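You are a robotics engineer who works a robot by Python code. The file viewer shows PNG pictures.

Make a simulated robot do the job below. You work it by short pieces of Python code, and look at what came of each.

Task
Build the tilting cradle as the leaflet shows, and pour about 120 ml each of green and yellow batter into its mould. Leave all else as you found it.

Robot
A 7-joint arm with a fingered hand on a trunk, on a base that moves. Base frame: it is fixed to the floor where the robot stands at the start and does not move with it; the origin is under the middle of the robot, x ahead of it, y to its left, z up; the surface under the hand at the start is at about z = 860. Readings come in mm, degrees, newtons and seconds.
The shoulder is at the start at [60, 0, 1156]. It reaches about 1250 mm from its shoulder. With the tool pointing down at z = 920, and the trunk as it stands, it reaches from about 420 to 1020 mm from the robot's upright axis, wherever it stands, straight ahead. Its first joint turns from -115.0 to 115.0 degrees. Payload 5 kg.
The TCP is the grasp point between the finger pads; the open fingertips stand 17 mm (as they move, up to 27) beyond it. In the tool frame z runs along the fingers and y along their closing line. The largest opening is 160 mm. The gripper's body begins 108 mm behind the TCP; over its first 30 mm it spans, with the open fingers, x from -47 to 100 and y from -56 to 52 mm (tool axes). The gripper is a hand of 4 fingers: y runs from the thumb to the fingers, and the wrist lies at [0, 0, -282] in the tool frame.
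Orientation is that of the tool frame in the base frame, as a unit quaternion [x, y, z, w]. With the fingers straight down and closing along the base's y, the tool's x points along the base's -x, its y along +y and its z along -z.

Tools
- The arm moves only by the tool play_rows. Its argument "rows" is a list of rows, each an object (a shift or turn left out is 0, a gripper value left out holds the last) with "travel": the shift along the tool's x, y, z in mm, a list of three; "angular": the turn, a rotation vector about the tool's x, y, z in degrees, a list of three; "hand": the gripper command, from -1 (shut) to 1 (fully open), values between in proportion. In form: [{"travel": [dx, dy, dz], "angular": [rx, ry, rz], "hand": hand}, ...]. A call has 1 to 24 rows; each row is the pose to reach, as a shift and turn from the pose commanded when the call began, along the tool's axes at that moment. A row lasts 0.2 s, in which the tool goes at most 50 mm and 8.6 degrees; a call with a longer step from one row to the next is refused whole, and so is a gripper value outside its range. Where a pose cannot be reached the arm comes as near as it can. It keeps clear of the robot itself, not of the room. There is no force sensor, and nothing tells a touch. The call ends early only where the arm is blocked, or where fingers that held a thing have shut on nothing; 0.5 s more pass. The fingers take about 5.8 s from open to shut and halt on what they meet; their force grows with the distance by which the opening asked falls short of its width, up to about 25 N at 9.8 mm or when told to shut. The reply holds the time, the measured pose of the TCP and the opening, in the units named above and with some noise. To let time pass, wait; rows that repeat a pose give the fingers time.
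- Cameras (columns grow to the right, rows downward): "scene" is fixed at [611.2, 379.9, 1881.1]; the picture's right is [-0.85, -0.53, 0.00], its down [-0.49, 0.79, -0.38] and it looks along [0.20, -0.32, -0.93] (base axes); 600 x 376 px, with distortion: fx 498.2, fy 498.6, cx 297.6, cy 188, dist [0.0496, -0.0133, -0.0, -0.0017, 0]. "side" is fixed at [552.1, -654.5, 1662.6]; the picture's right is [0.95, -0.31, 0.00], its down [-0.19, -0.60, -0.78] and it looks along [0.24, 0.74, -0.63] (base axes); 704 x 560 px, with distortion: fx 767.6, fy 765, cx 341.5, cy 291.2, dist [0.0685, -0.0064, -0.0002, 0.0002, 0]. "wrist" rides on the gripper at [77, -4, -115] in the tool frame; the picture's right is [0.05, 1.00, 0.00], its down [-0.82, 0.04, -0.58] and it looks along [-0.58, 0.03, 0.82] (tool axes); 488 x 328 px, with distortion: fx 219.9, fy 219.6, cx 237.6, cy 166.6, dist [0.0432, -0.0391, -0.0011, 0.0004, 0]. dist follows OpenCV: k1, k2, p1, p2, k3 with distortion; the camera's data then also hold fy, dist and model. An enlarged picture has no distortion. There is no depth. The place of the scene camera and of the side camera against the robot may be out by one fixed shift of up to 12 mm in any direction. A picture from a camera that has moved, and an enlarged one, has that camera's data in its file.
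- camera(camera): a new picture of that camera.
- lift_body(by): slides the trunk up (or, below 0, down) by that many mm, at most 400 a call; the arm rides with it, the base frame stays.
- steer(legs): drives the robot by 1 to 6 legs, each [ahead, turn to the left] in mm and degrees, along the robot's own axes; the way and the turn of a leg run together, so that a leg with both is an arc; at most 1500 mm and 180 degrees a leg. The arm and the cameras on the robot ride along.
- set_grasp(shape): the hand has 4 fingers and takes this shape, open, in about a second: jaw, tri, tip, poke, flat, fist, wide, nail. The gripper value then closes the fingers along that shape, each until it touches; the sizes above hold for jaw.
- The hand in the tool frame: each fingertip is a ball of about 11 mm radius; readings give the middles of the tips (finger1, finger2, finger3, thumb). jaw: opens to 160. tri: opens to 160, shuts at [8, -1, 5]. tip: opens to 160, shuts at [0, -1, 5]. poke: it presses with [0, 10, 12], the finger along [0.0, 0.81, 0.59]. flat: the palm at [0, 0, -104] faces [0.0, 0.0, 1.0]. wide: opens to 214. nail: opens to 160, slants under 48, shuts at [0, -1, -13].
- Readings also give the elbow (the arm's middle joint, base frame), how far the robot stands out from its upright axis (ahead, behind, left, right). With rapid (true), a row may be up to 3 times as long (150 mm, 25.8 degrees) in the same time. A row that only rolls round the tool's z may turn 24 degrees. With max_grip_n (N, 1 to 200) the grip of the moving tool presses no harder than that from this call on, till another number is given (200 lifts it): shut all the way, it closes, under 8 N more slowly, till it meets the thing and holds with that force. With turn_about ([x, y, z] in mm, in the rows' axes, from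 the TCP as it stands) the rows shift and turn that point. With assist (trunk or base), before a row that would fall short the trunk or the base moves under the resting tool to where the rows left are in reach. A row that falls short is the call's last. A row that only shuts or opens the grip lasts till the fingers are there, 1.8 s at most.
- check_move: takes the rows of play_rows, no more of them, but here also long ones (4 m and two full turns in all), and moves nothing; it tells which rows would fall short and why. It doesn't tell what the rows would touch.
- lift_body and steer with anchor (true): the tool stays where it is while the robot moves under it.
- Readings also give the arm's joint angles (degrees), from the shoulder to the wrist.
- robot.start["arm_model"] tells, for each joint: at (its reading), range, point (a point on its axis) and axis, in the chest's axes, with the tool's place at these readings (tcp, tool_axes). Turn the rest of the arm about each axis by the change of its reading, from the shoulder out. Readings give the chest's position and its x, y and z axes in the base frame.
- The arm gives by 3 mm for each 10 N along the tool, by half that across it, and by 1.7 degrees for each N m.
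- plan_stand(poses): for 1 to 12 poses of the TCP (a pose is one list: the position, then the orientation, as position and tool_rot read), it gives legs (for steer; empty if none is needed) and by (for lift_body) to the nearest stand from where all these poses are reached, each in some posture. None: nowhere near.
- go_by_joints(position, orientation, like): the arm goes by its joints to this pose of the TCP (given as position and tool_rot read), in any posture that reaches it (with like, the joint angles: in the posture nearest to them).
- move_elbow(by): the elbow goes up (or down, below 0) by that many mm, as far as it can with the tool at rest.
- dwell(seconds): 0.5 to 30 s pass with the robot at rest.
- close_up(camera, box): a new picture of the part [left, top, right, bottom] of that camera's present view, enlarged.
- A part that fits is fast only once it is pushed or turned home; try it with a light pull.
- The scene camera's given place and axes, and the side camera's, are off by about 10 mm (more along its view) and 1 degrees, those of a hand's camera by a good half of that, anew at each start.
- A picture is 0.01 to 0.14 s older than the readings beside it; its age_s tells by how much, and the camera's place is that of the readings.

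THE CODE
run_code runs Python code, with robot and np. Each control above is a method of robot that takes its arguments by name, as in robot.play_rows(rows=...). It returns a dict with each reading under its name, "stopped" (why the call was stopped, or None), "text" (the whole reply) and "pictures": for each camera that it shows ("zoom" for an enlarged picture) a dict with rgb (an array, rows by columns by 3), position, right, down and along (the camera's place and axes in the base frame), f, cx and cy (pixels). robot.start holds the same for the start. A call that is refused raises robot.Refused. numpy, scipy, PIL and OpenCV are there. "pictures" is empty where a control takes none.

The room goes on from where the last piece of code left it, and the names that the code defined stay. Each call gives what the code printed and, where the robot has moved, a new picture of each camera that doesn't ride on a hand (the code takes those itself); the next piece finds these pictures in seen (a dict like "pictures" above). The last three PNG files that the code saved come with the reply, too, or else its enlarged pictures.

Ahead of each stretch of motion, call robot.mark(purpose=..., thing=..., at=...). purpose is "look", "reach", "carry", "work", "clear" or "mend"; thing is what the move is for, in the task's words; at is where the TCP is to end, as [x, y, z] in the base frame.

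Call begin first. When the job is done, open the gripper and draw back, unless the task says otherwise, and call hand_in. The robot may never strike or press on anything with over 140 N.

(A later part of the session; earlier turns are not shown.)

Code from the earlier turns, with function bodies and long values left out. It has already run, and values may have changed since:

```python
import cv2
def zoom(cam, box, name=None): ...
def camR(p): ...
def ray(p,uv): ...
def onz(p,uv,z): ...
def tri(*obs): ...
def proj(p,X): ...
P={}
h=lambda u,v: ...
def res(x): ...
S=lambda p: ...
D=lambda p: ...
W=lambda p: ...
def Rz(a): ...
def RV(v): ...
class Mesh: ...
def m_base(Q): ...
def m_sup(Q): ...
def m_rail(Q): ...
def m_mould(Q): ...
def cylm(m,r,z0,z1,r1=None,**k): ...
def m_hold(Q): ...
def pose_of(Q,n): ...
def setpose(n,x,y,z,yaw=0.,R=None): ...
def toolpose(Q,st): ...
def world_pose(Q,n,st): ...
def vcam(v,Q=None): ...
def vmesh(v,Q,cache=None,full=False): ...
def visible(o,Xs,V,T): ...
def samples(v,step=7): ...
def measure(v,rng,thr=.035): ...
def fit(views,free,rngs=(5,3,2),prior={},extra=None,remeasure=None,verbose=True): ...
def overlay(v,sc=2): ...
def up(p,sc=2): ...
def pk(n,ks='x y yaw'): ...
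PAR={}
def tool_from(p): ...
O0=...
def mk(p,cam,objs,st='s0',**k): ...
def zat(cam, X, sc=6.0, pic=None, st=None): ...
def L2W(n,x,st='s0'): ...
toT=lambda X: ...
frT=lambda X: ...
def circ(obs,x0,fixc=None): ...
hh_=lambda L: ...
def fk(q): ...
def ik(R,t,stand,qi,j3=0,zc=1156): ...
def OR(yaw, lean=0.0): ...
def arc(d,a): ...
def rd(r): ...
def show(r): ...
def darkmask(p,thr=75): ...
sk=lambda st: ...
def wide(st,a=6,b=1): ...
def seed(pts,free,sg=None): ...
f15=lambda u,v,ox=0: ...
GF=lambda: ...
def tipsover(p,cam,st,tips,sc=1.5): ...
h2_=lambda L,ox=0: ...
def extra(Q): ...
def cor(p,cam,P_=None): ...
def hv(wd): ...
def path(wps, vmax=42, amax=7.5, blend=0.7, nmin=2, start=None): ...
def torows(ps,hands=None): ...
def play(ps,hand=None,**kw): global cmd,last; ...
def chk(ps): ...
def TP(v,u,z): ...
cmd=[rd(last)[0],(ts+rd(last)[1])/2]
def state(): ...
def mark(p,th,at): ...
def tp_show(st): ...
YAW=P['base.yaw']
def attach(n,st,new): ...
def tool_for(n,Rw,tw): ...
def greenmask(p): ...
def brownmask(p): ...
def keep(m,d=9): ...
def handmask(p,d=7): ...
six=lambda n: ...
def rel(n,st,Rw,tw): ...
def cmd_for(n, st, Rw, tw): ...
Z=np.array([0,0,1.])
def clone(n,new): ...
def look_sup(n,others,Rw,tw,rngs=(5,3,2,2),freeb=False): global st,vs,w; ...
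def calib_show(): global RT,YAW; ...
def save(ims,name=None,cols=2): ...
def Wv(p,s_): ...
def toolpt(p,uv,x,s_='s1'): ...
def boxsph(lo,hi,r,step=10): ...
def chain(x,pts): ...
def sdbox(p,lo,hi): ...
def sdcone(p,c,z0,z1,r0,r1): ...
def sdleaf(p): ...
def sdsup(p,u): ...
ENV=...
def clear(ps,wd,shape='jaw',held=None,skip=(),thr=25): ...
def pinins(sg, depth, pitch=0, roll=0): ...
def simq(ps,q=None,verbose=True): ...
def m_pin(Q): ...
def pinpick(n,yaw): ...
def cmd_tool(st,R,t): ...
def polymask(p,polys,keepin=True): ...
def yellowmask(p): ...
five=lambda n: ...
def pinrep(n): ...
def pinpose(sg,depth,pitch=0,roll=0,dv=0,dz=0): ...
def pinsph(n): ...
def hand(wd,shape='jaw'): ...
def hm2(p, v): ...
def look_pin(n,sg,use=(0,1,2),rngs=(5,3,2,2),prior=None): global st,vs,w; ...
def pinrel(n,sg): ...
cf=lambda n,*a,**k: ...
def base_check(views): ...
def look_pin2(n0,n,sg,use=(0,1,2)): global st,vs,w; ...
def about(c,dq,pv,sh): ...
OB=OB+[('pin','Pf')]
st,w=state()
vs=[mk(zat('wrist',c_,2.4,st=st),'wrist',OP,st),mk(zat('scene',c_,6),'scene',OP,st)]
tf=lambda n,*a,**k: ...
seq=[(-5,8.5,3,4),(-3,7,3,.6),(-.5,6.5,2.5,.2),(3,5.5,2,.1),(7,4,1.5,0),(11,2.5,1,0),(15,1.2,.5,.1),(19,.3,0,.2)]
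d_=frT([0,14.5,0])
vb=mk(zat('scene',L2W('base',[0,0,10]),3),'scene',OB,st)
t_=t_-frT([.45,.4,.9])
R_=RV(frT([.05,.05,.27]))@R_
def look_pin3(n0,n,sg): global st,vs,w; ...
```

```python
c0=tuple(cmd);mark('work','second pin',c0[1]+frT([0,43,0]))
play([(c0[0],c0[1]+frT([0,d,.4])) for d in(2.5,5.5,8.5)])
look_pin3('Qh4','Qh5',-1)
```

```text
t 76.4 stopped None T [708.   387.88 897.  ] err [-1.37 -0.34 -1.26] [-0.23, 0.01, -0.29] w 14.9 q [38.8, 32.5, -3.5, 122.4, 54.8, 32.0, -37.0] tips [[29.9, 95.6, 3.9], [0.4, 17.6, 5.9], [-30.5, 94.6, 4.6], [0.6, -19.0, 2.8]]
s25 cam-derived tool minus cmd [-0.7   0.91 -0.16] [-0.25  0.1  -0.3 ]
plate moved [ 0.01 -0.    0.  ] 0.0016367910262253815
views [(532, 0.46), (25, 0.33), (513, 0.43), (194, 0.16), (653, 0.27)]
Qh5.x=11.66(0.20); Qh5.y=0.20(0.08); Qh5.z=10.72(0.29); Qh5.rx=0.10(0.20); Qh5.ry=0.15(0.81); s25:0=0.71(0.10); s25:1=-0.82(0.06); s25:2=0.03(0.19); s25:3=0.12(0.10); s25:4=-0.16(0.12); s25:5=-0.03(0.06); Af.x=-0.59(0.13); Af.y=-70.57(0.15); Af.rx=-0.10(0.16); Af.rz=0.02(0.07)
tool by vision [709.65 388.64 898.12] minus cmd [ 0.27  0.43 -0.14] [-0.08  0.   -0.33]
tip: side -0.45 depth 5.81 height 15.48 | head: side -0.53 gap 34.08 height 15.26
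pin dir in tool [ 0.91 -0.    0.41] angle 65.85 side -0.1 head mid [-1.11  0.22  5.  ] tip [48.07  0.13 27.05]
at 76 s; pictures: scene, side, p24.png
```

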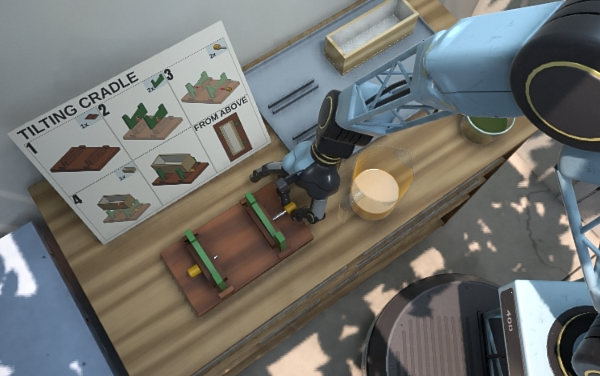

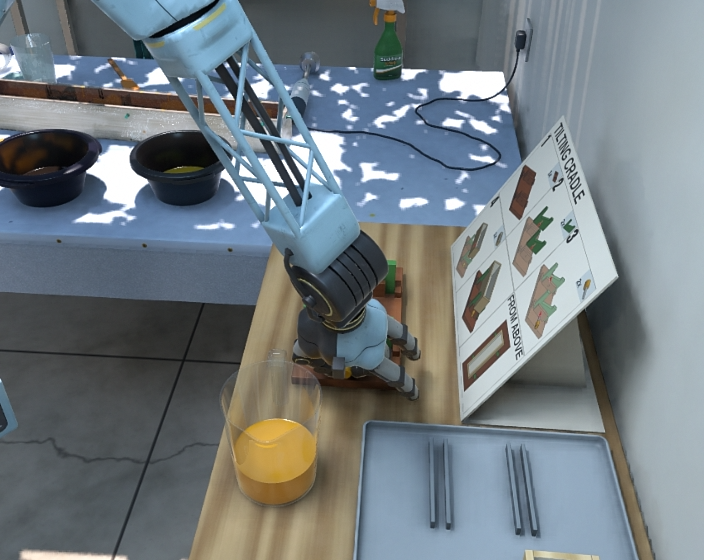

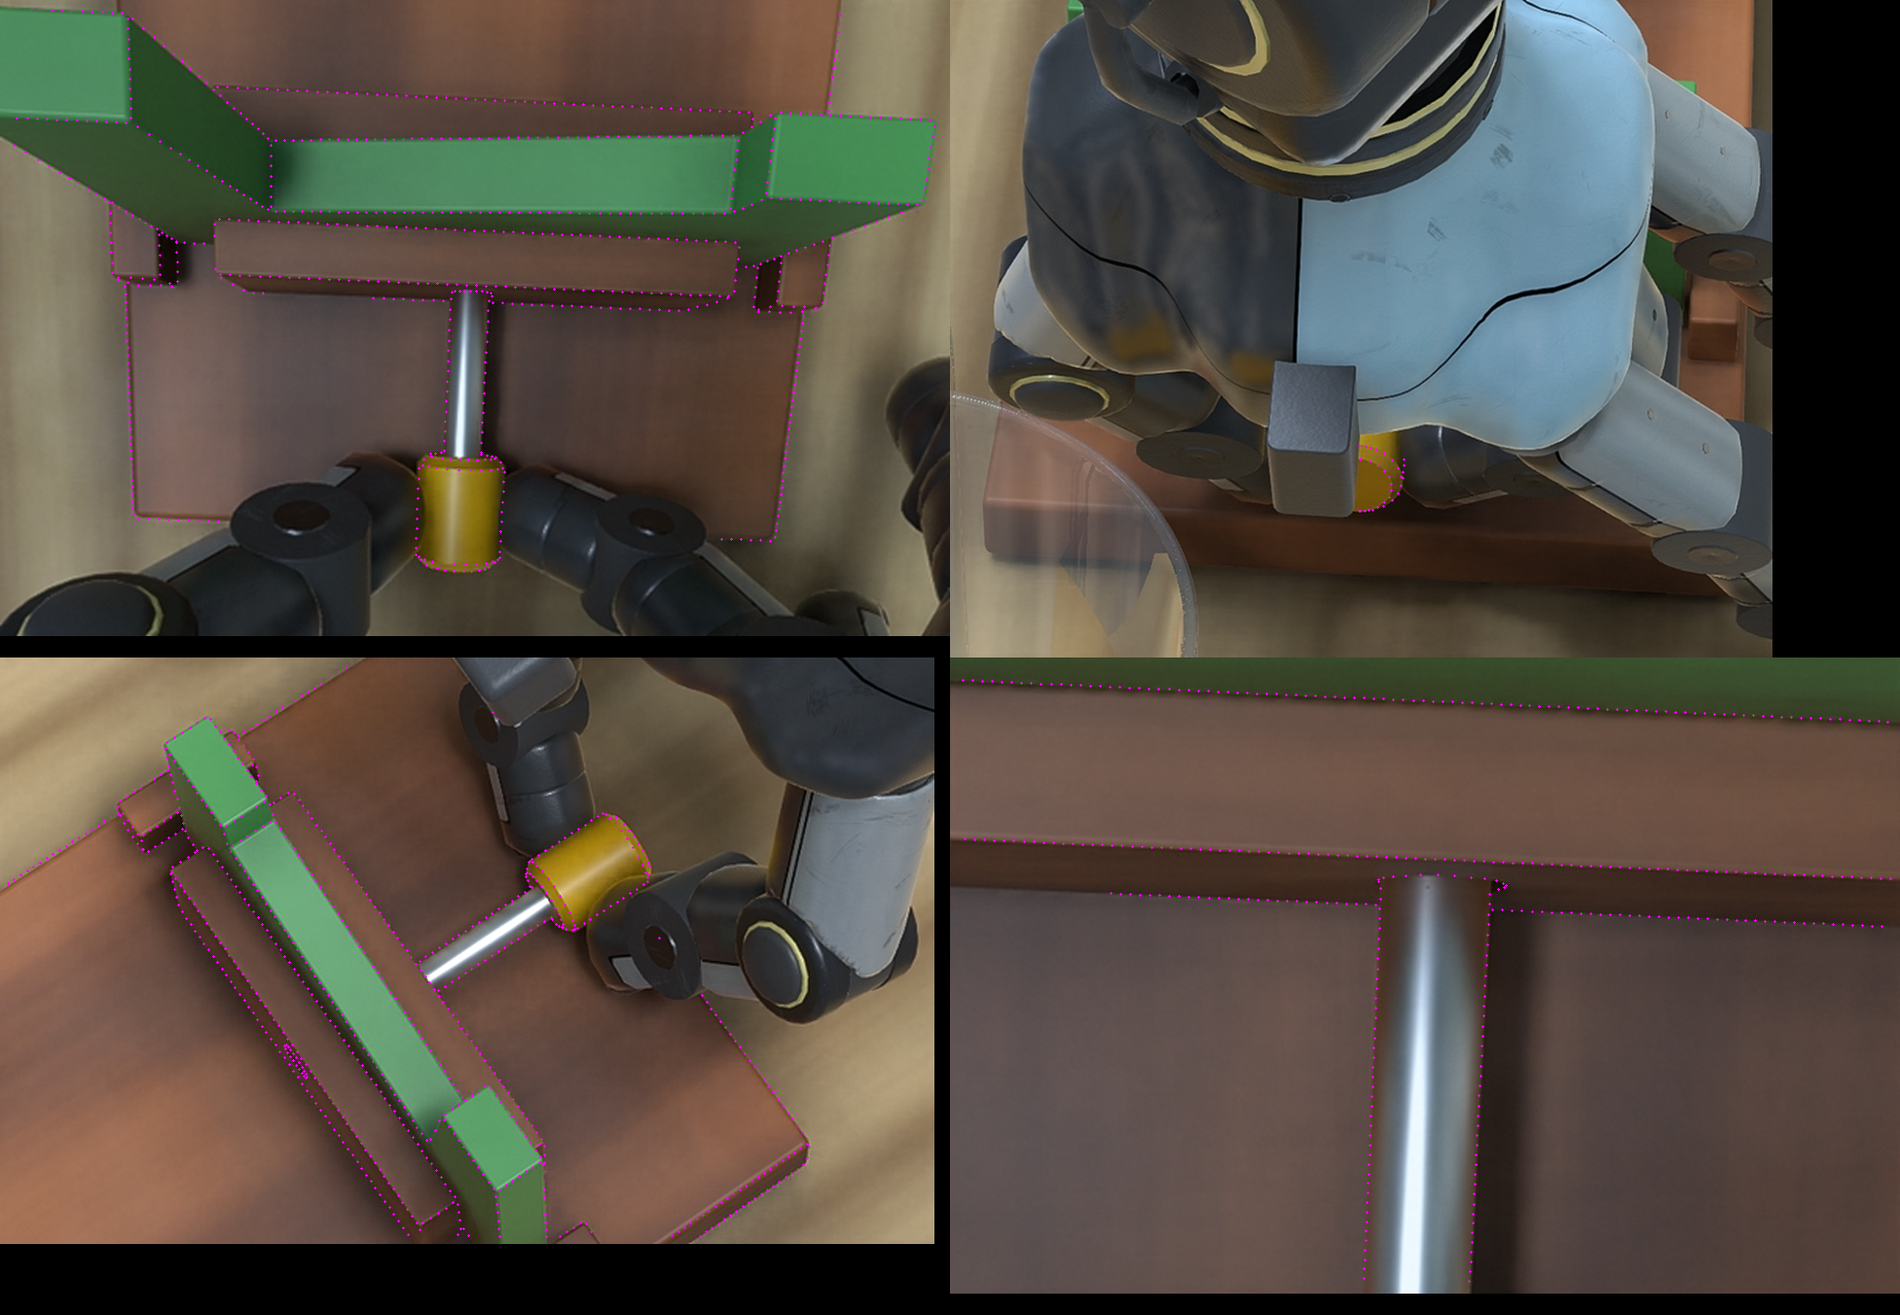

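```python
c0=tuple(cmd)
play([(c0[0],c0[1]+frT([.25,d,-.2])) for d in(3,8,14,20,26,31,34,36)])
look_pin3('Qh5','Qh6',-1)
```

```text
t 78.4 stopped None T [708.46 423.62 897.7 ] err [-1.16 -0.6  -0.36] [-0.23, 0.01, -0.29] w 14.9 q [35.9, 33.0, -2.8, 121.2, 55.0, 30.9, -33.6] tips [[29.9, 95.6, 3.9], [0.4, 17.6, 5.9], [-30.5, 94.6, 4.6], [0.6, -19.0, 2.8]]
s26 cam-derived tool minus cmd [ 0.04 -2.75 -0.63] [-0.32  0.11 -0.38]
plate moved [0.01 0.01 0.  ] 0.007144320781776514
views [(378, 0.43), (30, 0.56), (531, 0.43), (265, 0.49), (637, 0.25)]
Qh6.x=11.68(0.11); Qh6.y=0.11(0.13); Qh6.z=10.48(0.30); Qh6.rx=0.33(0.22); Qh6.ry=-0.96(0.64); s26:0=0.84(0.15); s26:1=1.35(0.07); s26:2=0.49(0.25); s26:3=0.39(0.16); s26:4=-0.17(0.16); s26:5=-0.08(0.07); Af.x=-0.64(0.16); Af.y=-70.26(0.13); Af.rx=-0.42(0.17); Af.rz=-0.11(0.08)
tool by vision [709.92 423.03 897.92] minus cmd [ 0.3  -1.18 -0.14] [ 0.1   0.1  -0.47]
tip: side -0.27 depth 40.10 height 16.45 | head: side -0.29 gap -0.22 height 15.33
pin dir in tool [ 0.92 -0.01  0.39] angle 66.96 side -0.33 head mid [-1.21  0.19  5.  ] tip [48.39 -0.12 26.09]
at 78 s; pictures: scene, side, p25.png
```

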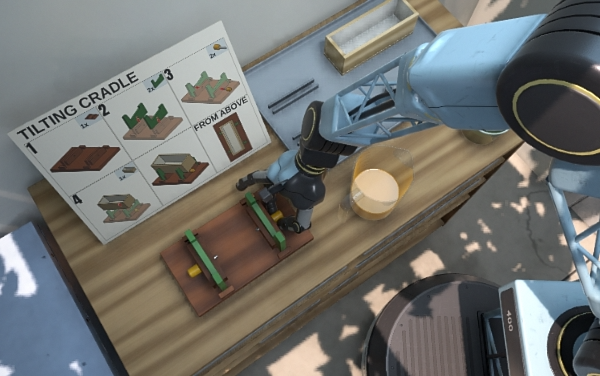

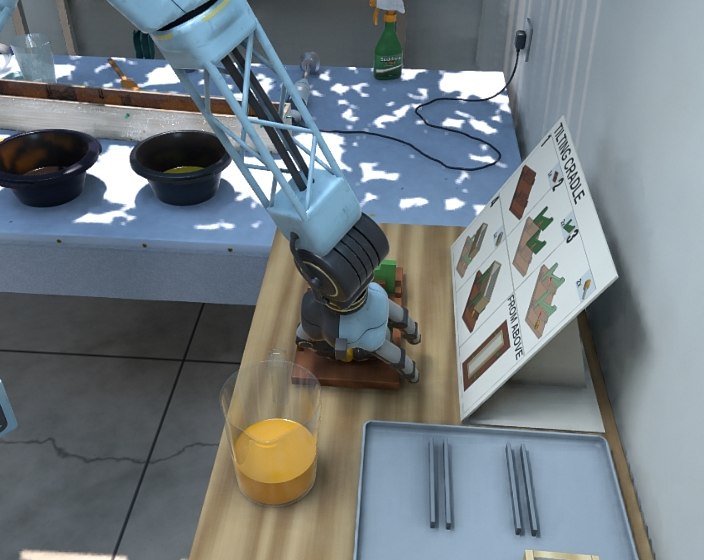

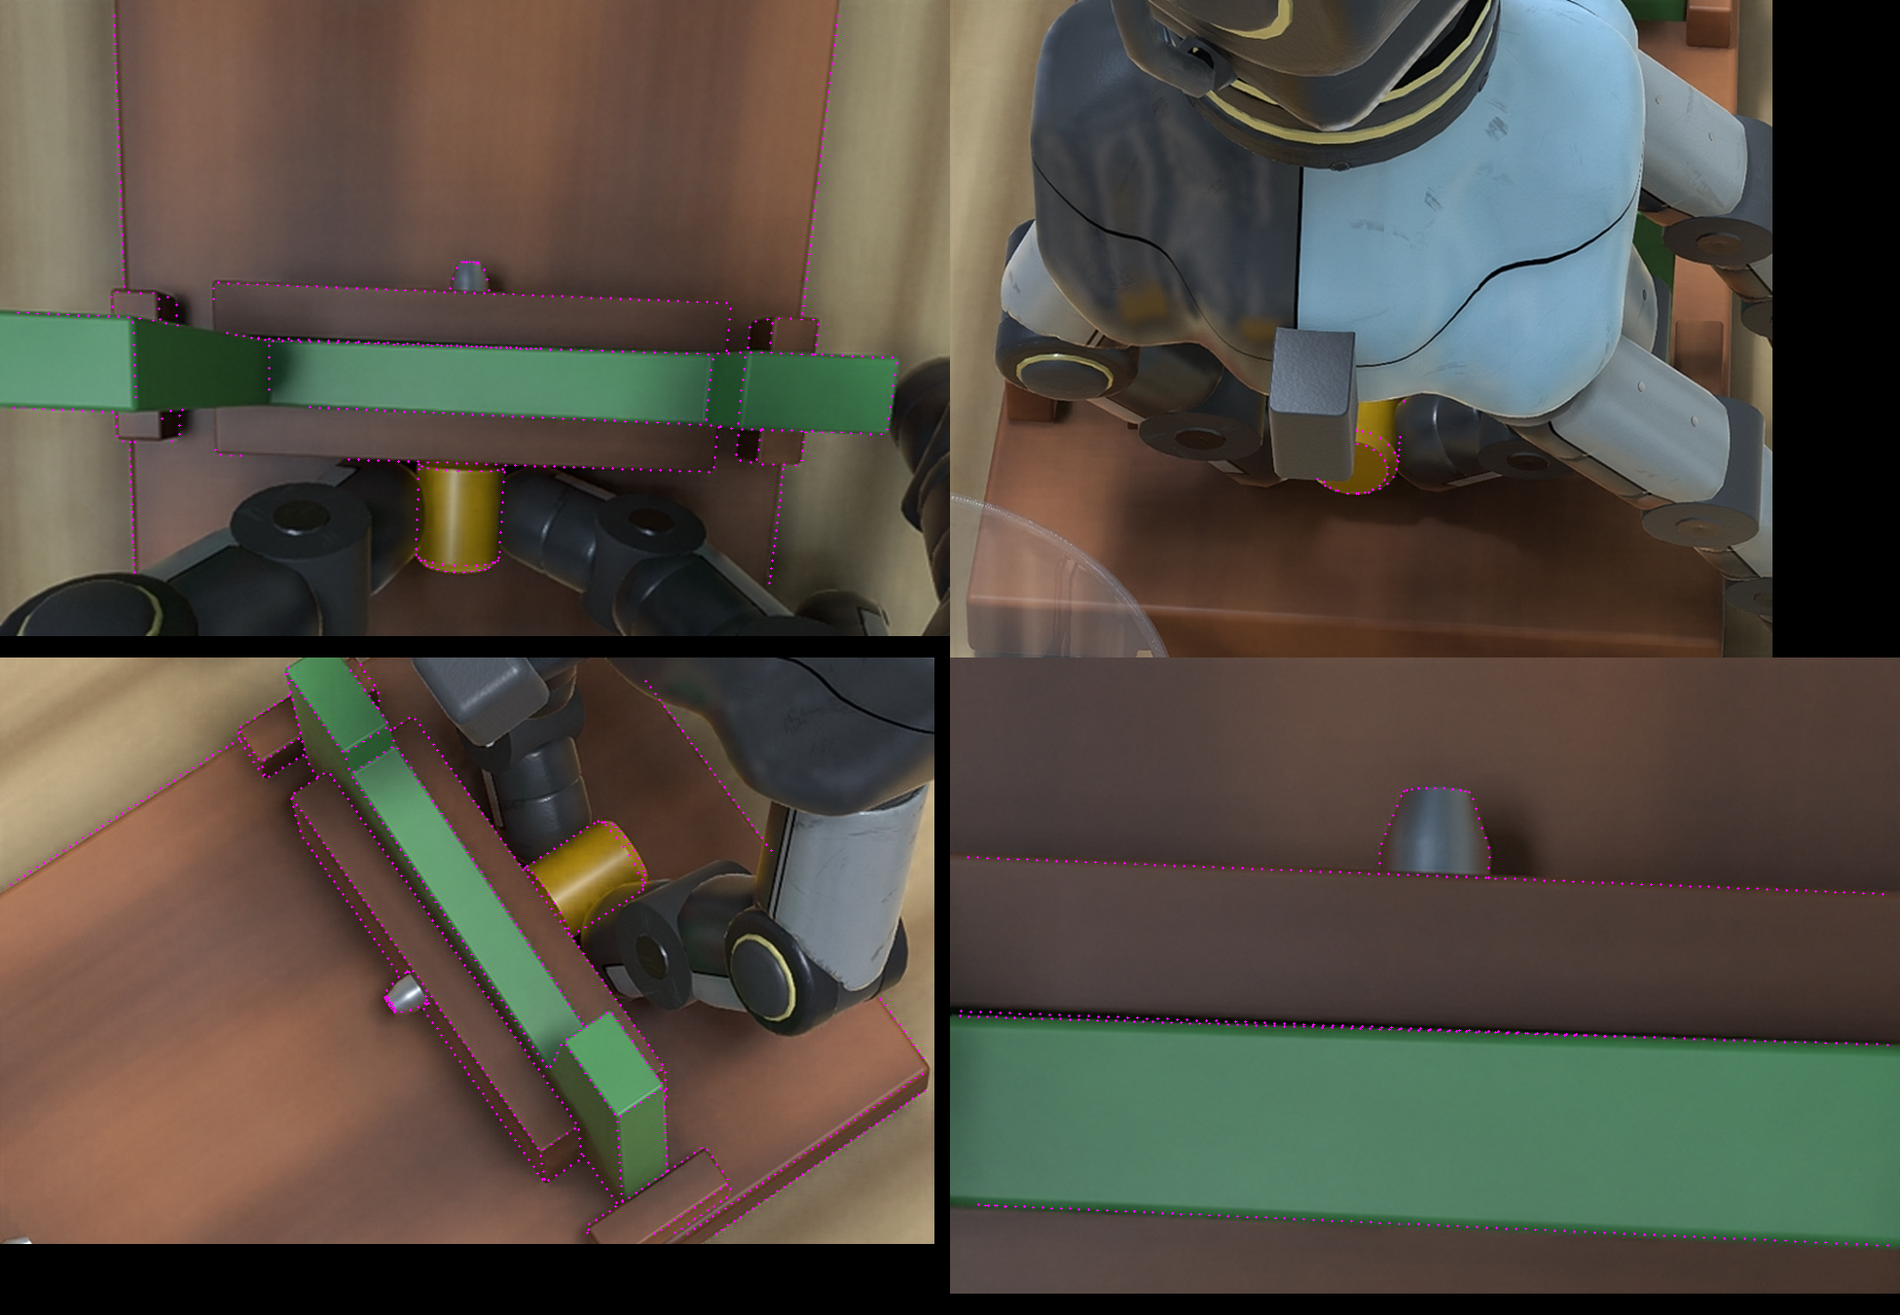

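```python
c0=tuple(cmd)
play([(c0[0],c0[1]+frT([0,d,0])) for d in(1.3,1.5,-2,-4.7)])
look_pin3('Qh6','Qh7',-1)
```

```text
t 79.5 stopped None T [707.63 420.67 898.4 ] err [-1.99  1.15  0.34] [-0.08, 0.05, -0.28] w 14.9 q [36.3, 33.0, -2.7, 121.3, 55.1, 31.0, -34.0] tips [[29.9, 95.6, 3.9], [0.4, 17.6, 5.9], [-30.5, 94.6, 4.6], [0.6, -19.0, 2.8]]
s27 cam-derived tool minus cmd [ 0.01 -0.48 -0.65] [-0.28  0.08 -0.32]
plate moved [0.07 0.48 0.  ] 0.03673407883237445
views [(407, 0.46), (29, 0.7), (548, 0.43), (291, 0.47), (649, 0.24)]
Qh7.x=11.89(0.11); Qh7.y=0.07(0.13); Qh7.z=10.46(0.28); Qh7.rx=0.35(0.24); Qh7.ry=-1.03(0.60); s27:0=1.07(0.14); s27:1=1.44(0.06); s27:2=0.57(0.22); s27:3=0.42(0.15); s27:4=-0.15(0.15); s27:5=-0.07(0.06); Af.x=-0.68(0.15); Af.y=-70.36(0.11); Af.rx=-0.30(0.15); Af.rz=-0.04(0.07)
tool by vision [710.07 420.78 897.98] minus cmd [ 0.44  1.26 -0.08] [ 0.16  0.1  -0.39]
tip: side -0.35 depth 37.57 height 16.72 | head: side -0.33 gap 2.31 height 15.51
pin dir in tool [ 0.92 -0.01  0.39] angle 67.03 side -0.35 head mid [-1.    0.16  5.  ] tip [48.63 -0.18 26.03]
at 80 s; pictures: scene, side, p26.png
```

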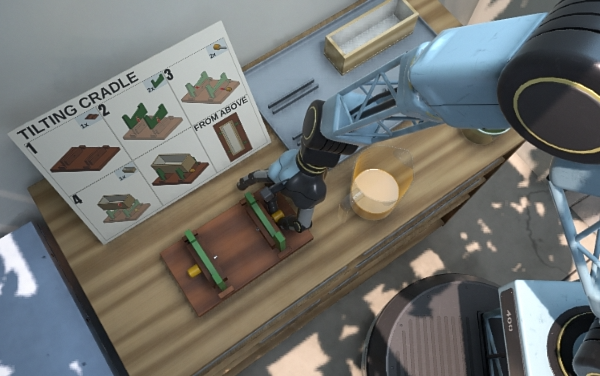

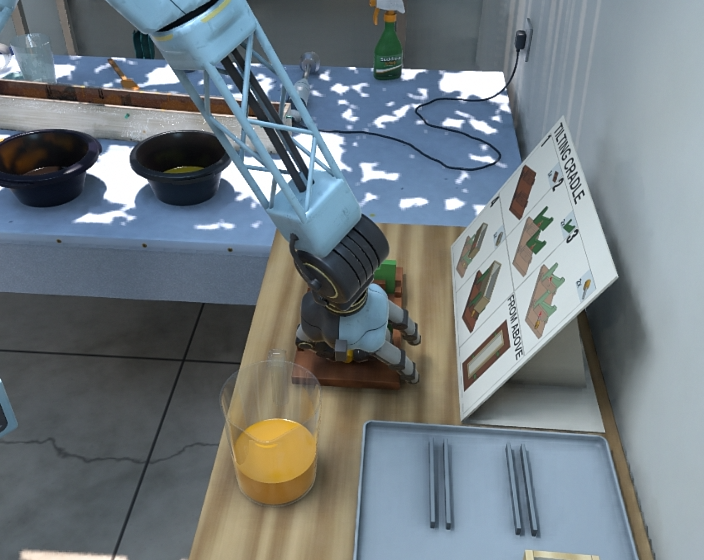

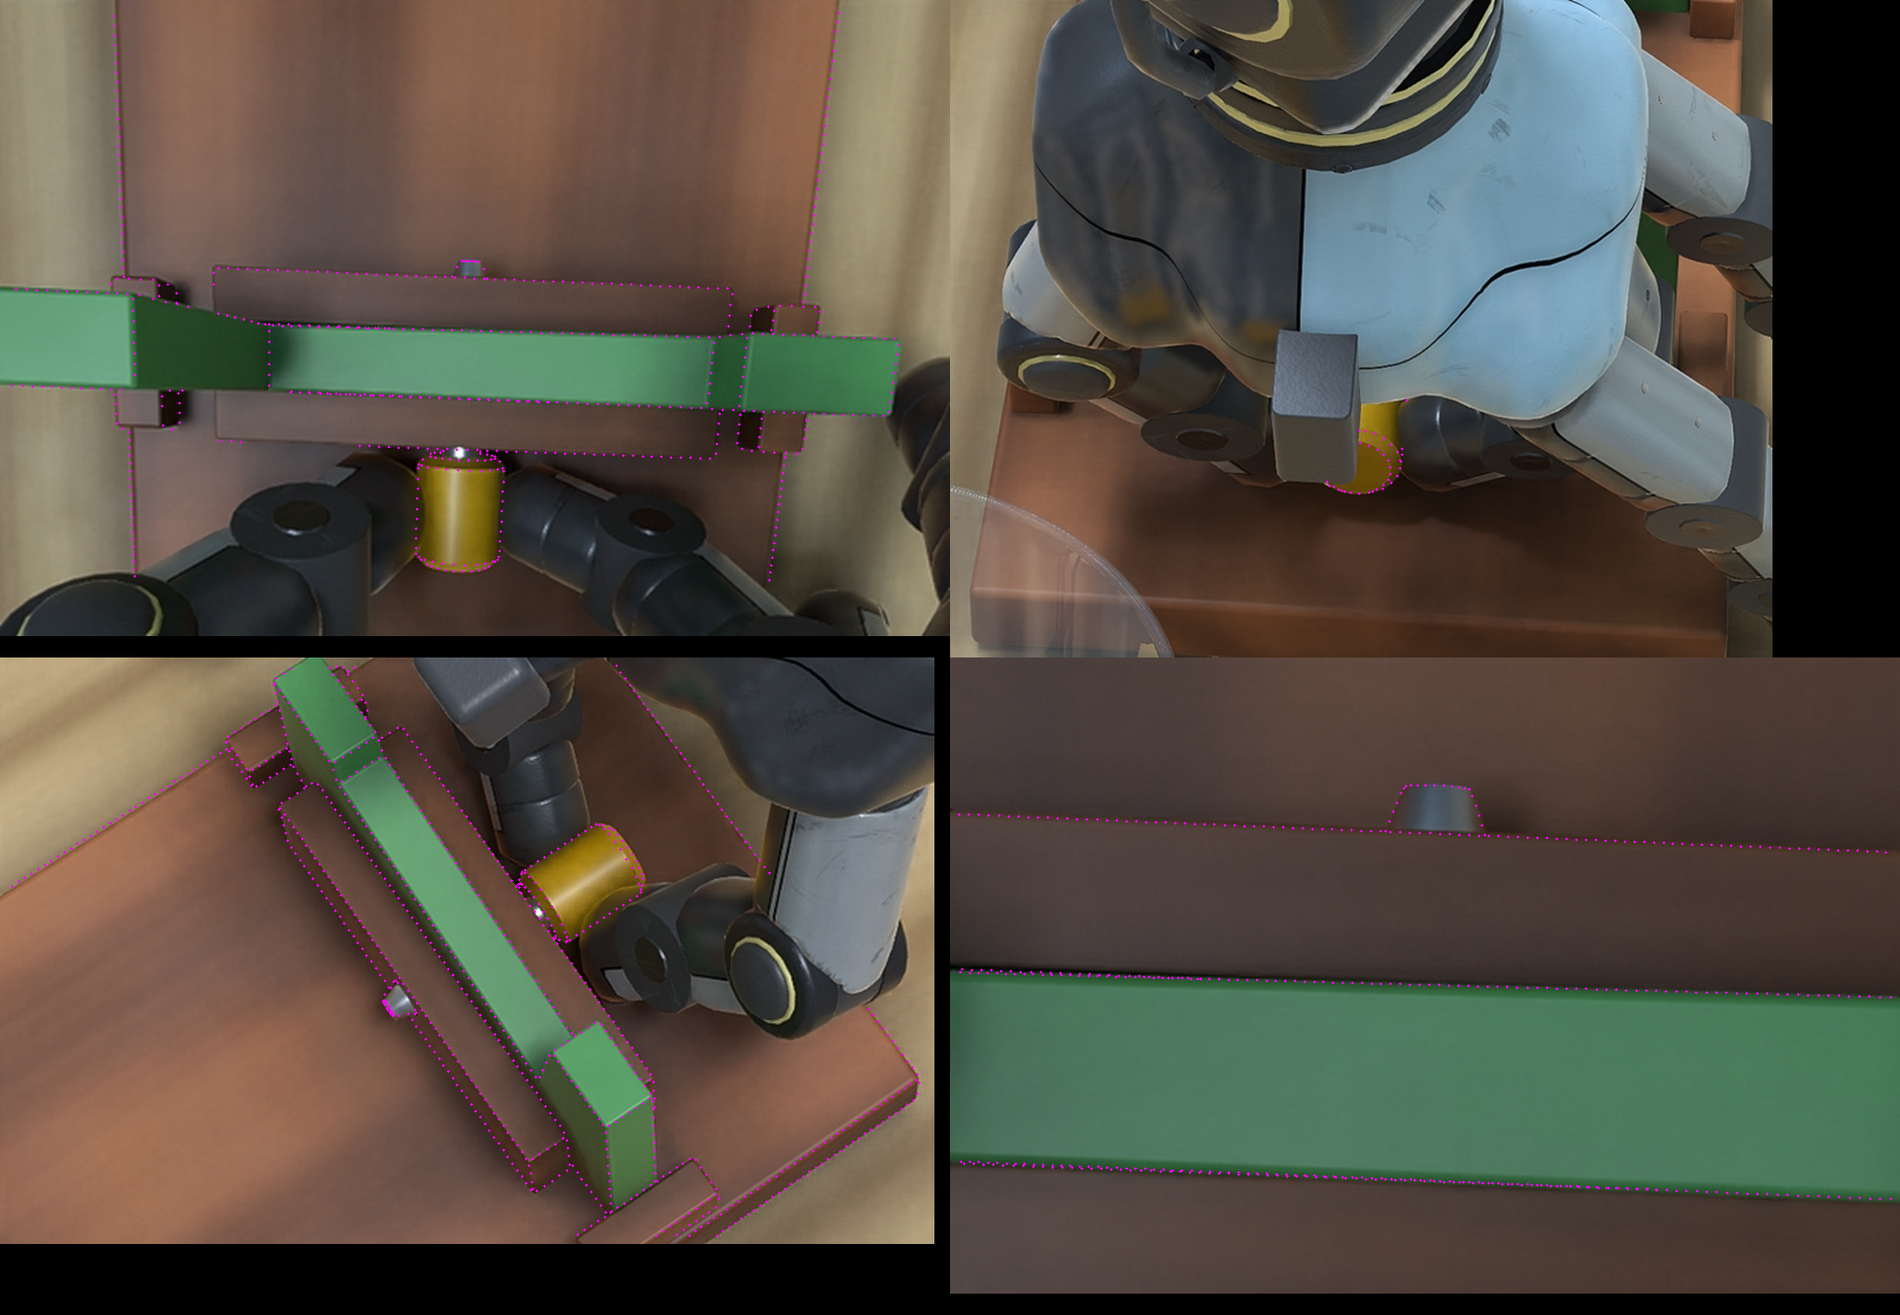

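```python
play([(c0[0],c0[1]+frT([0,d,-.2])) for d in(-2,.3,.8,0,0)],hand=[None]*4+[30])
p1=(OR(90,8),TP(755,365,1035));mark('clear','second pin',p1[1])
ps=path([(OR(90,19),cmd[1]+frT([3,-14,60])),p1],vmax=38);BV,BU,BZ=toT(L2W('base',[0,0,0]))
clear(ps,[30,34,38,42,46,50],'tip');clear([p1],160,'jaw');clear([p1],160,'tip')
play(ps,hand=[34,38,44,50,60,60,60,60][:len(ps)])
r=robot.set_grasp(shape='jaw');last=r;show(r)
gM=L2W('M',[0,0,48]);RM=RV(frT([0,0,-.1]))@OR(90+P['M.yaw']-YAW)
ps=path([(OR(90,3),TP(850,200,1050)),(RM,gM+frT([-8,10,115])),(RM,gM+Z*50)],vmax=40)
clear(ps+[(RM,gM)],np.maximum(104,160-5.5*np.arange(1,30)));chk(ps+[(RM,gM)])
```

```text
t 81.8 stopped None T [708.5  422.22 898.3 ] err [-1.12 -1.99  0.44] [-0.4, -0.04, -0.2] w 34.0 q [35.8, 33.0, -2.8, 121.2, 54.9, 30.8, -33.6] tips [[30.5, 122.0, -12.4], [-0.2, 25.9, 6.3], [-30.2, 122.7, -13.0], [0.1, -29.2, 3.9]]
6 clearance [('thumb-supN', 2.4, 0), ('f2-supN', 3.4, 0), ('thumb-plate', 14.4, 0), ('f2-plate', 14.5, 0), ('palm-handle', 22.1, 0)]
1 clearance []
1 clearance []
t 83.5 stopped None T [ 754.    364.93 1035.7 ] err [-1.   -0.07  0.7 ] [0.08, -0.27, -0.16] w 59.6 q [18.9, 24.1, -23.0, 111.1, 23.6, 46.9, -2.6] tips [[30.2, 125.3, -15.0], [-0.3, 39.8, 6.0], [-29.4, 124.5, -14.8], [0.3, -42.7, 4.2]]
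t 84.4 stopped None T [ 753.94  364.8  1035.7 ] err [-1.06 -0.2   0.7 ] [0.08, -0.27, -0.16] w 160.3 q [18.9, 24.1, -23.0, 111.0, 23.6, 46.9, -2.6] tips [[30.0, 91.1, 5.9], [-0.2, 88.8, 7.2], [-29.9, 90.7, 6.0], [-0.3, -89.2, 5.1]]
15 clearance [('thumb-mould', 11.6, 14), ('f3-mould', 13.3, 14), ('f1-mould', 13.4, 14), ('f2-mould', 13.4, 14)]
15 every row is in reach
fingertips at the last pose, as now bent (base frame): [[973.0, -394.0, 907.0], [959.0, -421.0, 906.0], [950.0, -449.0, 907.0], [796.0, -352.0, 907.0]]
at 84 s; pictures: scene, side
```

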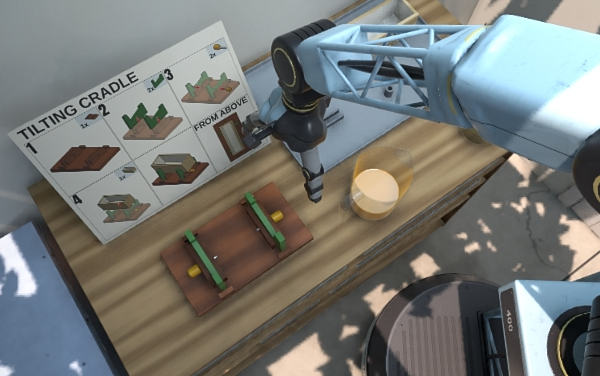

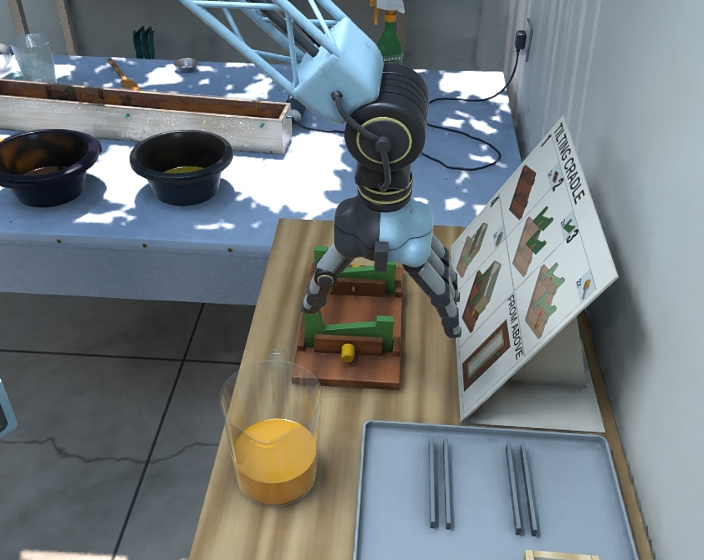

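```python
psM=ps
st,w=state()
R_,t_=pinpose(-1,39.8);Rb,tb=pose_of(P,'base');PAR['Qf']='base';setpose('Qf',*(Rb.T@(t_-tb)),0.,Rb.T@R_)
OB=OB+[('pin','Qf')]
v2=[mk(zat('side',L2W('base',[0,-20,20]),5),'side',OB,st),mk(zat('scene',L2W('base',[0,80,20]),5),'scene',OB,st),mk(zat('scene',L2W('base',[0,-80,20]),5),'scene',OB,st)]
fit(v2,pk('base')+five('Pf')+five('Qf')+pk('Af','x y z rx rz')+pk('Bf','x y z rx rz'),rngs=(4,3,2,2));pinrel('Pf',1);pinrel('Qf',-1)
save([overlay(v2[0],1.2),up(v2[2]['p'],1.5),up(w,2)])
```

```text
s28 cam-derived tool minus cmd [ 0.78 -0.48  0.17] [ 0.04 -0.16 -0.05]
views [(1017, 0.25), (646, 0.35), (535, 0.29)]
base.x=857.75(0.04); base.y=210.66(0.04); base.yaw=-22.55(0.03); Pf.x=0.16(0.18); Pf.y=87.51(0.13); Pf.z=14.18(0.27); Pf.rx=0.06(0.31); Pf.ry=-0.20(0.42); Qf.x=0.38(0.18); Qf.y=-87.35(0.17); Qf.z=14.03(0.38); Qf.rx=1.30(0.47); Qf.ry=-1.24(1.14); Af.x=-0.49(0.09); Af.y=-70.65(0.19); Af.z=0.11(0.10); Af.rx=-0.15(0.20); Af.rz=-0.01(0.09); Bf.x=0.42(0.13); Bf.y=69.93(0.12); Bf.z=0.05(0.13); Bf.rx=-0.31(0.15); Bf.rz=-0.07(0.10)
tip: side -0.77 depth 39.01 height 15.63 | head: side 0.16 gap 0.85 height 14.18
tip: side -0.52 depth 39.19 height 14.90 | head: side 0.38 gap 0.69 height 14.03
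at 84 s; pictures: p27.png
```

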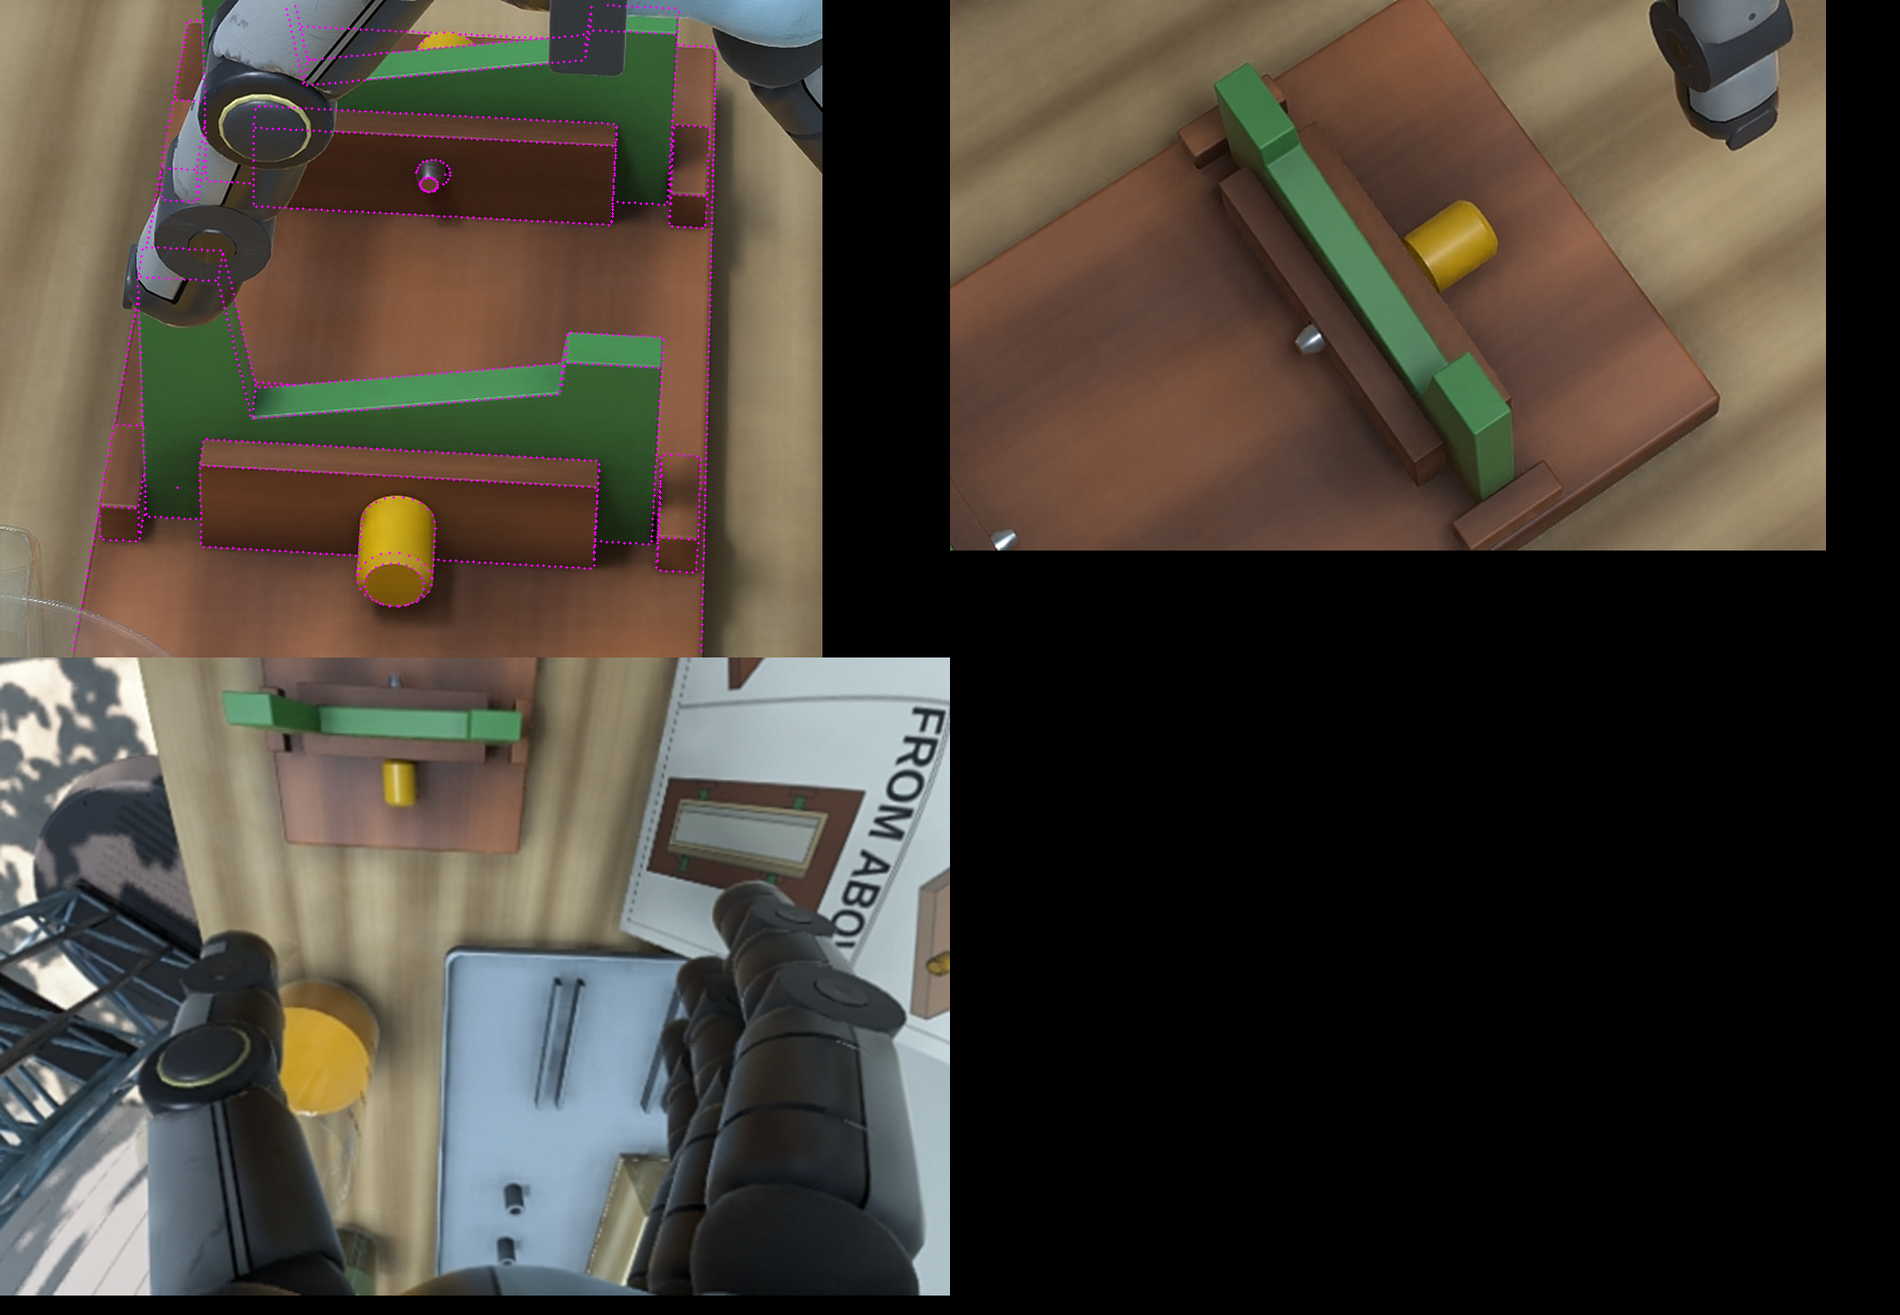

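```python
ps=path([(OR(90,3),TP(850,200,1050)),(RM,gM+frT([-4,5,115])),(RM,gM)],vmax=36)
clear(ps,np.maximum(104,160-5.5*np.arange(1,30)))
mark('reach','mould',gM)
r=play(ps+[ps[-1]],hand=[104]*(len(ps)-2)+[92,92,40],max_grip_n=20)
st,w=state()
vs=[mk(zoom('wrist',[90,0,420,240]),'wrist',[O0[5]],st),mk(zat('scene',gM,4),'scene',[O0[5]],st)]
save([overlay(vs[0],2),overlay(vs[1],1.5)])
```

```text
17 clearance [('thumb-mould', 11.6, 16), ('f3-mould', 12.9, 15), ('f2-mould', 13.0, 15), ('f1-mould', 13.1, 15)]
t 89.7 stopped None T [958.59 -18.97 912.7 ] err [-1.79 -0.8  -0.4 ] [0.13, -0.22, -0.37] w 70.4 q [52.0, 52.2, -24.5, 78.7, 24.1, 54.0, -28.4] tips [[30.2, 44.7, 5.6], [0.1, 45.3, 5.9], [-30.0, 45.1, 6.6], [0.0, -49.2, 3.9]]
s29 cam-derived tool minus cmd [-2.22 -0.71 -1.8 ] [ 0.09 -0.3  -0.11]
at 90 s; pictures: scene, side, p28.png
```

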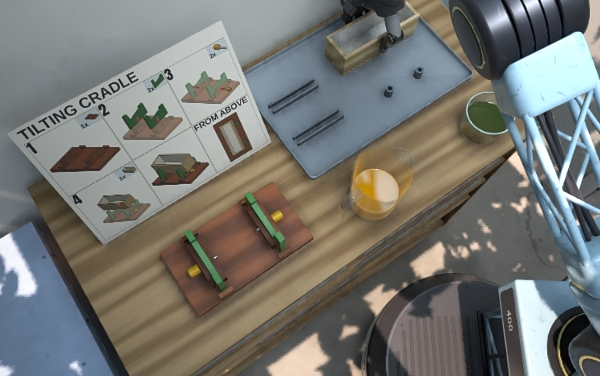

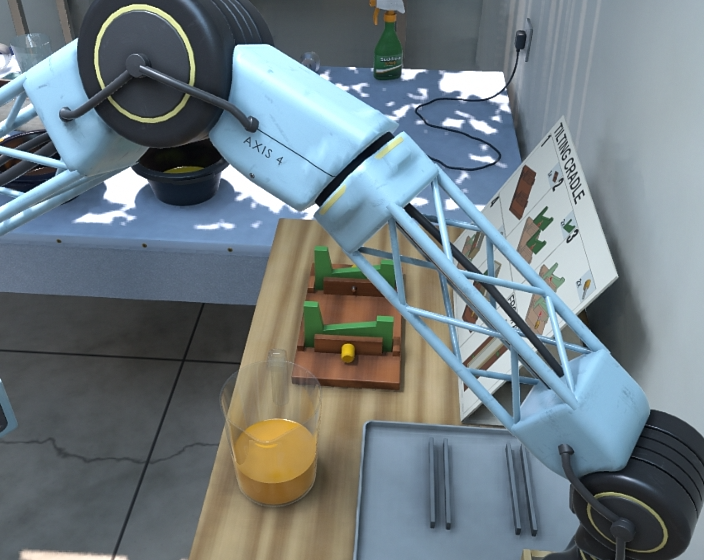

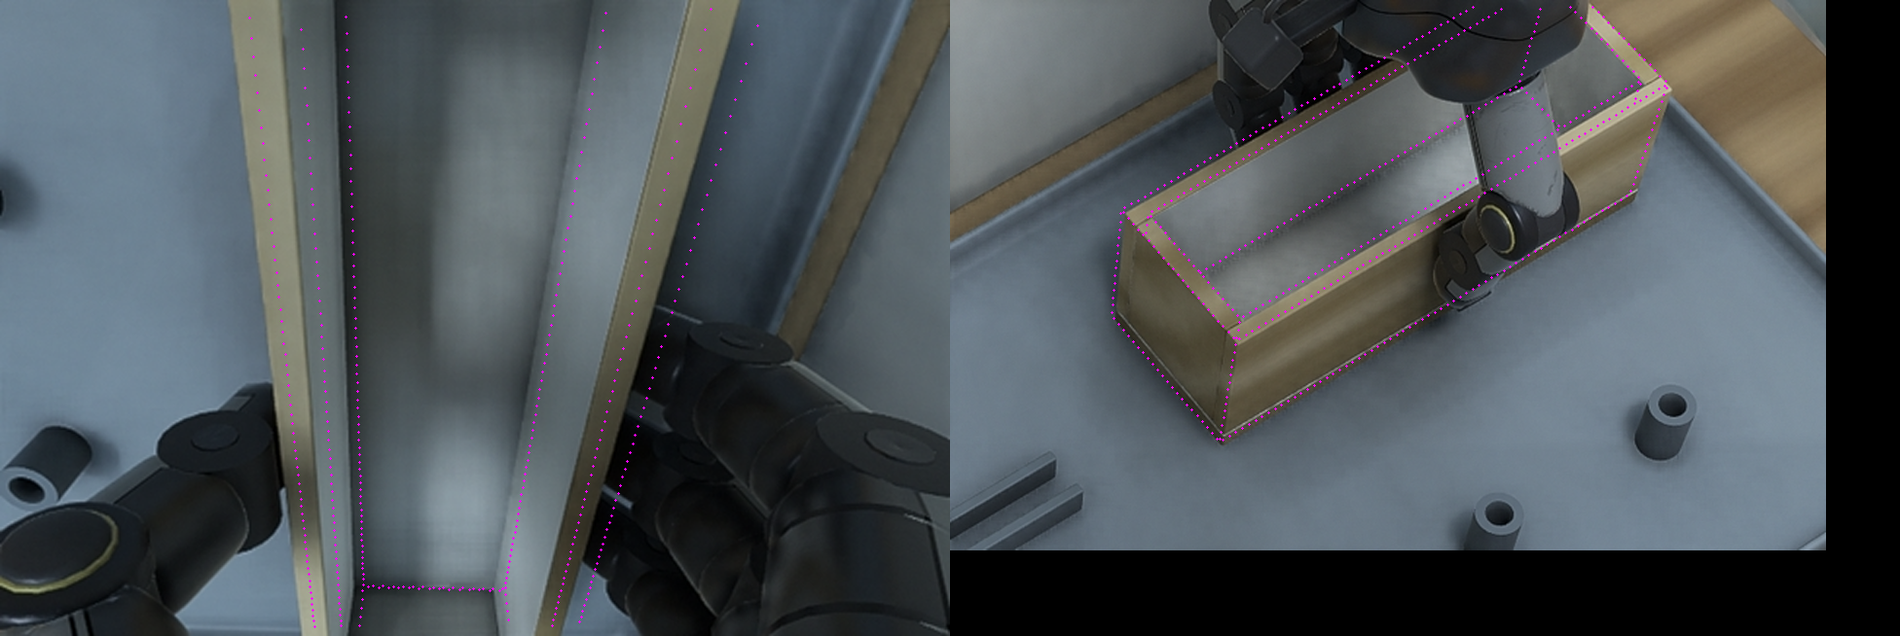

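```python
attach('M',st,'Mh');P['Mh.y']=-.7
v=mk(vs[0]['p'],'wrist',[('mould','Mh')],st);v['mask']=darkmask(v['p'],50)
fit([v],pk('Mh','y z rx rz'),rngs=(7,5,3,2),prior={'Mh.z':(P['Mh.z'],.7)});print(pose_of(P,'Mh'))
TILT=np.degrees(np.arctan2(P['z3']-P['z2'],P['x2']-P['x3']));print(TILT)
Rb,tb=pose_of(P,'base');RS=Rb@RV([0,-10,0]);seat=L2W('base',[-(P['x2']+P['x3'])/2,0,(P['z2']+P['z3'])/2])
def mouldsph(n):
    R,t=pose_of(P,n);A=boxsph([-38,-110,0],[38,110,70],2,18);A[:,:3]=A[:,:3]@R.T+t;return A
ENV.pop('mould')
hov=tool_for('Mh',RS,seat+RS@[5,0,24]);ab=tool_for('Mh',RS,seat+RS@[14,-8,75])
ps=path([(cmd[0],cmd[1]+frT([-5,0,75])),(RV(frT([0,-4,0]))@cmd[0],TP(815,150,1050)),(RV(frT([0,-8,0]))@cmd[0],TP(765,400,1065)),ab,hov],vmax=38)
clear(ps,72,held=mouldsph('Mh'),thr=35);chk(ps)
```

```text
views [(248, 0.26)]
Mh.y=-1.77(0.09); Mh.z=47.04(0.22); Mh.rx=-0.26(0.20); Mh.rz=-0.35(0.09)
(array([[-0.  ,  1.  ,  0.01],
       [ 1.  ,  0.  ,  0.01],
       [ 0.01,  0.01, -1.  ]]), array([ 0.65, -1.77, 47.04]))
9.973328058704114
22 clearance [('held-supF', 1.3, 21), ('held-supN', 1.6, 21), ('held-tray', 11.7, 0), ('held-table', 15.3, 0)]
22 every row is in reach
fingertips at the last pose, as now bent (base frame): [[906.0, 223.0, 993.0], [895.0, 195.0, 993.0], [883.0, 167.0, 993.0], [809.0, 230.0, 978.0]]
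at 90 s; pictures: scene, side
```

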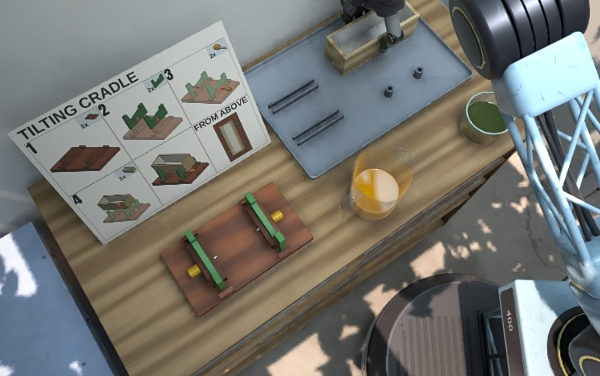

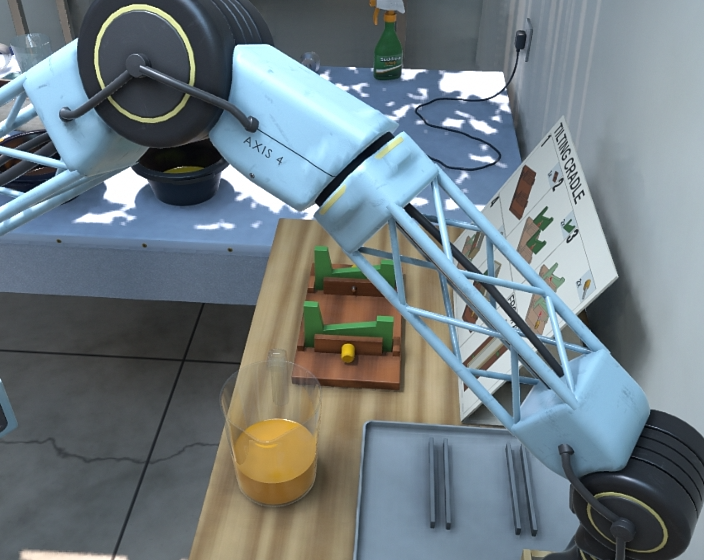

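```python
mark('carry','mould',tool_for('Mh',RS,seat)[1]);play(ps)
def look_mould(n0,n):
    global st,w,vs
    clone(n0,n);st,w=state();ob=OB+[('mould',n)];c_=L2W(n,[0,0,10],st)
    vs=[mk(zoom('wrist',[40,0,460,280]),'wrist',ob,st),mk(zat('side',L2W(n,[0,-60,10],st),4.5),'side',ob,st),mk(zat('scene',c_,3),'scene',ob,st)]
    for v in vs:
        a=v['p']['rgb'].astype(float);v['mask']=darkmask(v['p'],62)|(cv2.dilate(((a[...,2]>a[...,0]*1.2+5)).astype(np.uint8),np.ones((7,7),np.uint8))>0)
    fit(vs,six(n)+sk(st),rngs=(6,4,3,2),prior=wide(st,1.5,.2));rel(n,st,RS,seat)
    R,t=world_pose(P,n,st);print('in seat axes',RS.T@(t-seat))
    save([overlay(vs[0],2),overlay(vs[1],1.3),overlay(vs[2],1.5)])
look_mould('Mh','Mh2')
```

```text
t 94.6 stopped None T [704.29 524.4  991.6 ] err [-1.48  0.33  0.32] [0.11, 0.21, -0.03] w 70.3 q [-5.5, 28.6, -27.1, 112.5, 12.8, 33.8, 25.3] tips [[30.2, 44.7, 5.6], [0.1, 45.3, 5.9], [-30.0, 45.1, 6.6], [0.0, -49.2, 3.9]]
s30 cam-derived tool minus cmd [ 0.38 -0.42 -0.43] [0.01 0.19 0.05]
views [(270, 0.26), (857, 0.33), (318, 0.3)]
Mh2.x=0.65(0.39); Mh2.y=-1.94(0.15); Mh2.z=47.20(0.28); Mh2.rx=0.47(0.16); Mh2.ry=0.08(0.14); Mh2.rz=-0.41(0.08); s30:0=1.07(0.18); s30:1=1.88(0.35); s30:2=0.86(0.37); s30:3=0.13(0.15); s30:4=-0.08(0.14); s30:5=0.01(0.09)
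Mh2 offset from goal (v,u,z) [ 1.14  1.87 24.73] rot [0.88 0.25 0.13]
in seat axes [ 5.42  1.87 24.16]
at 95 s; pictures: scene, side, p29.png
```

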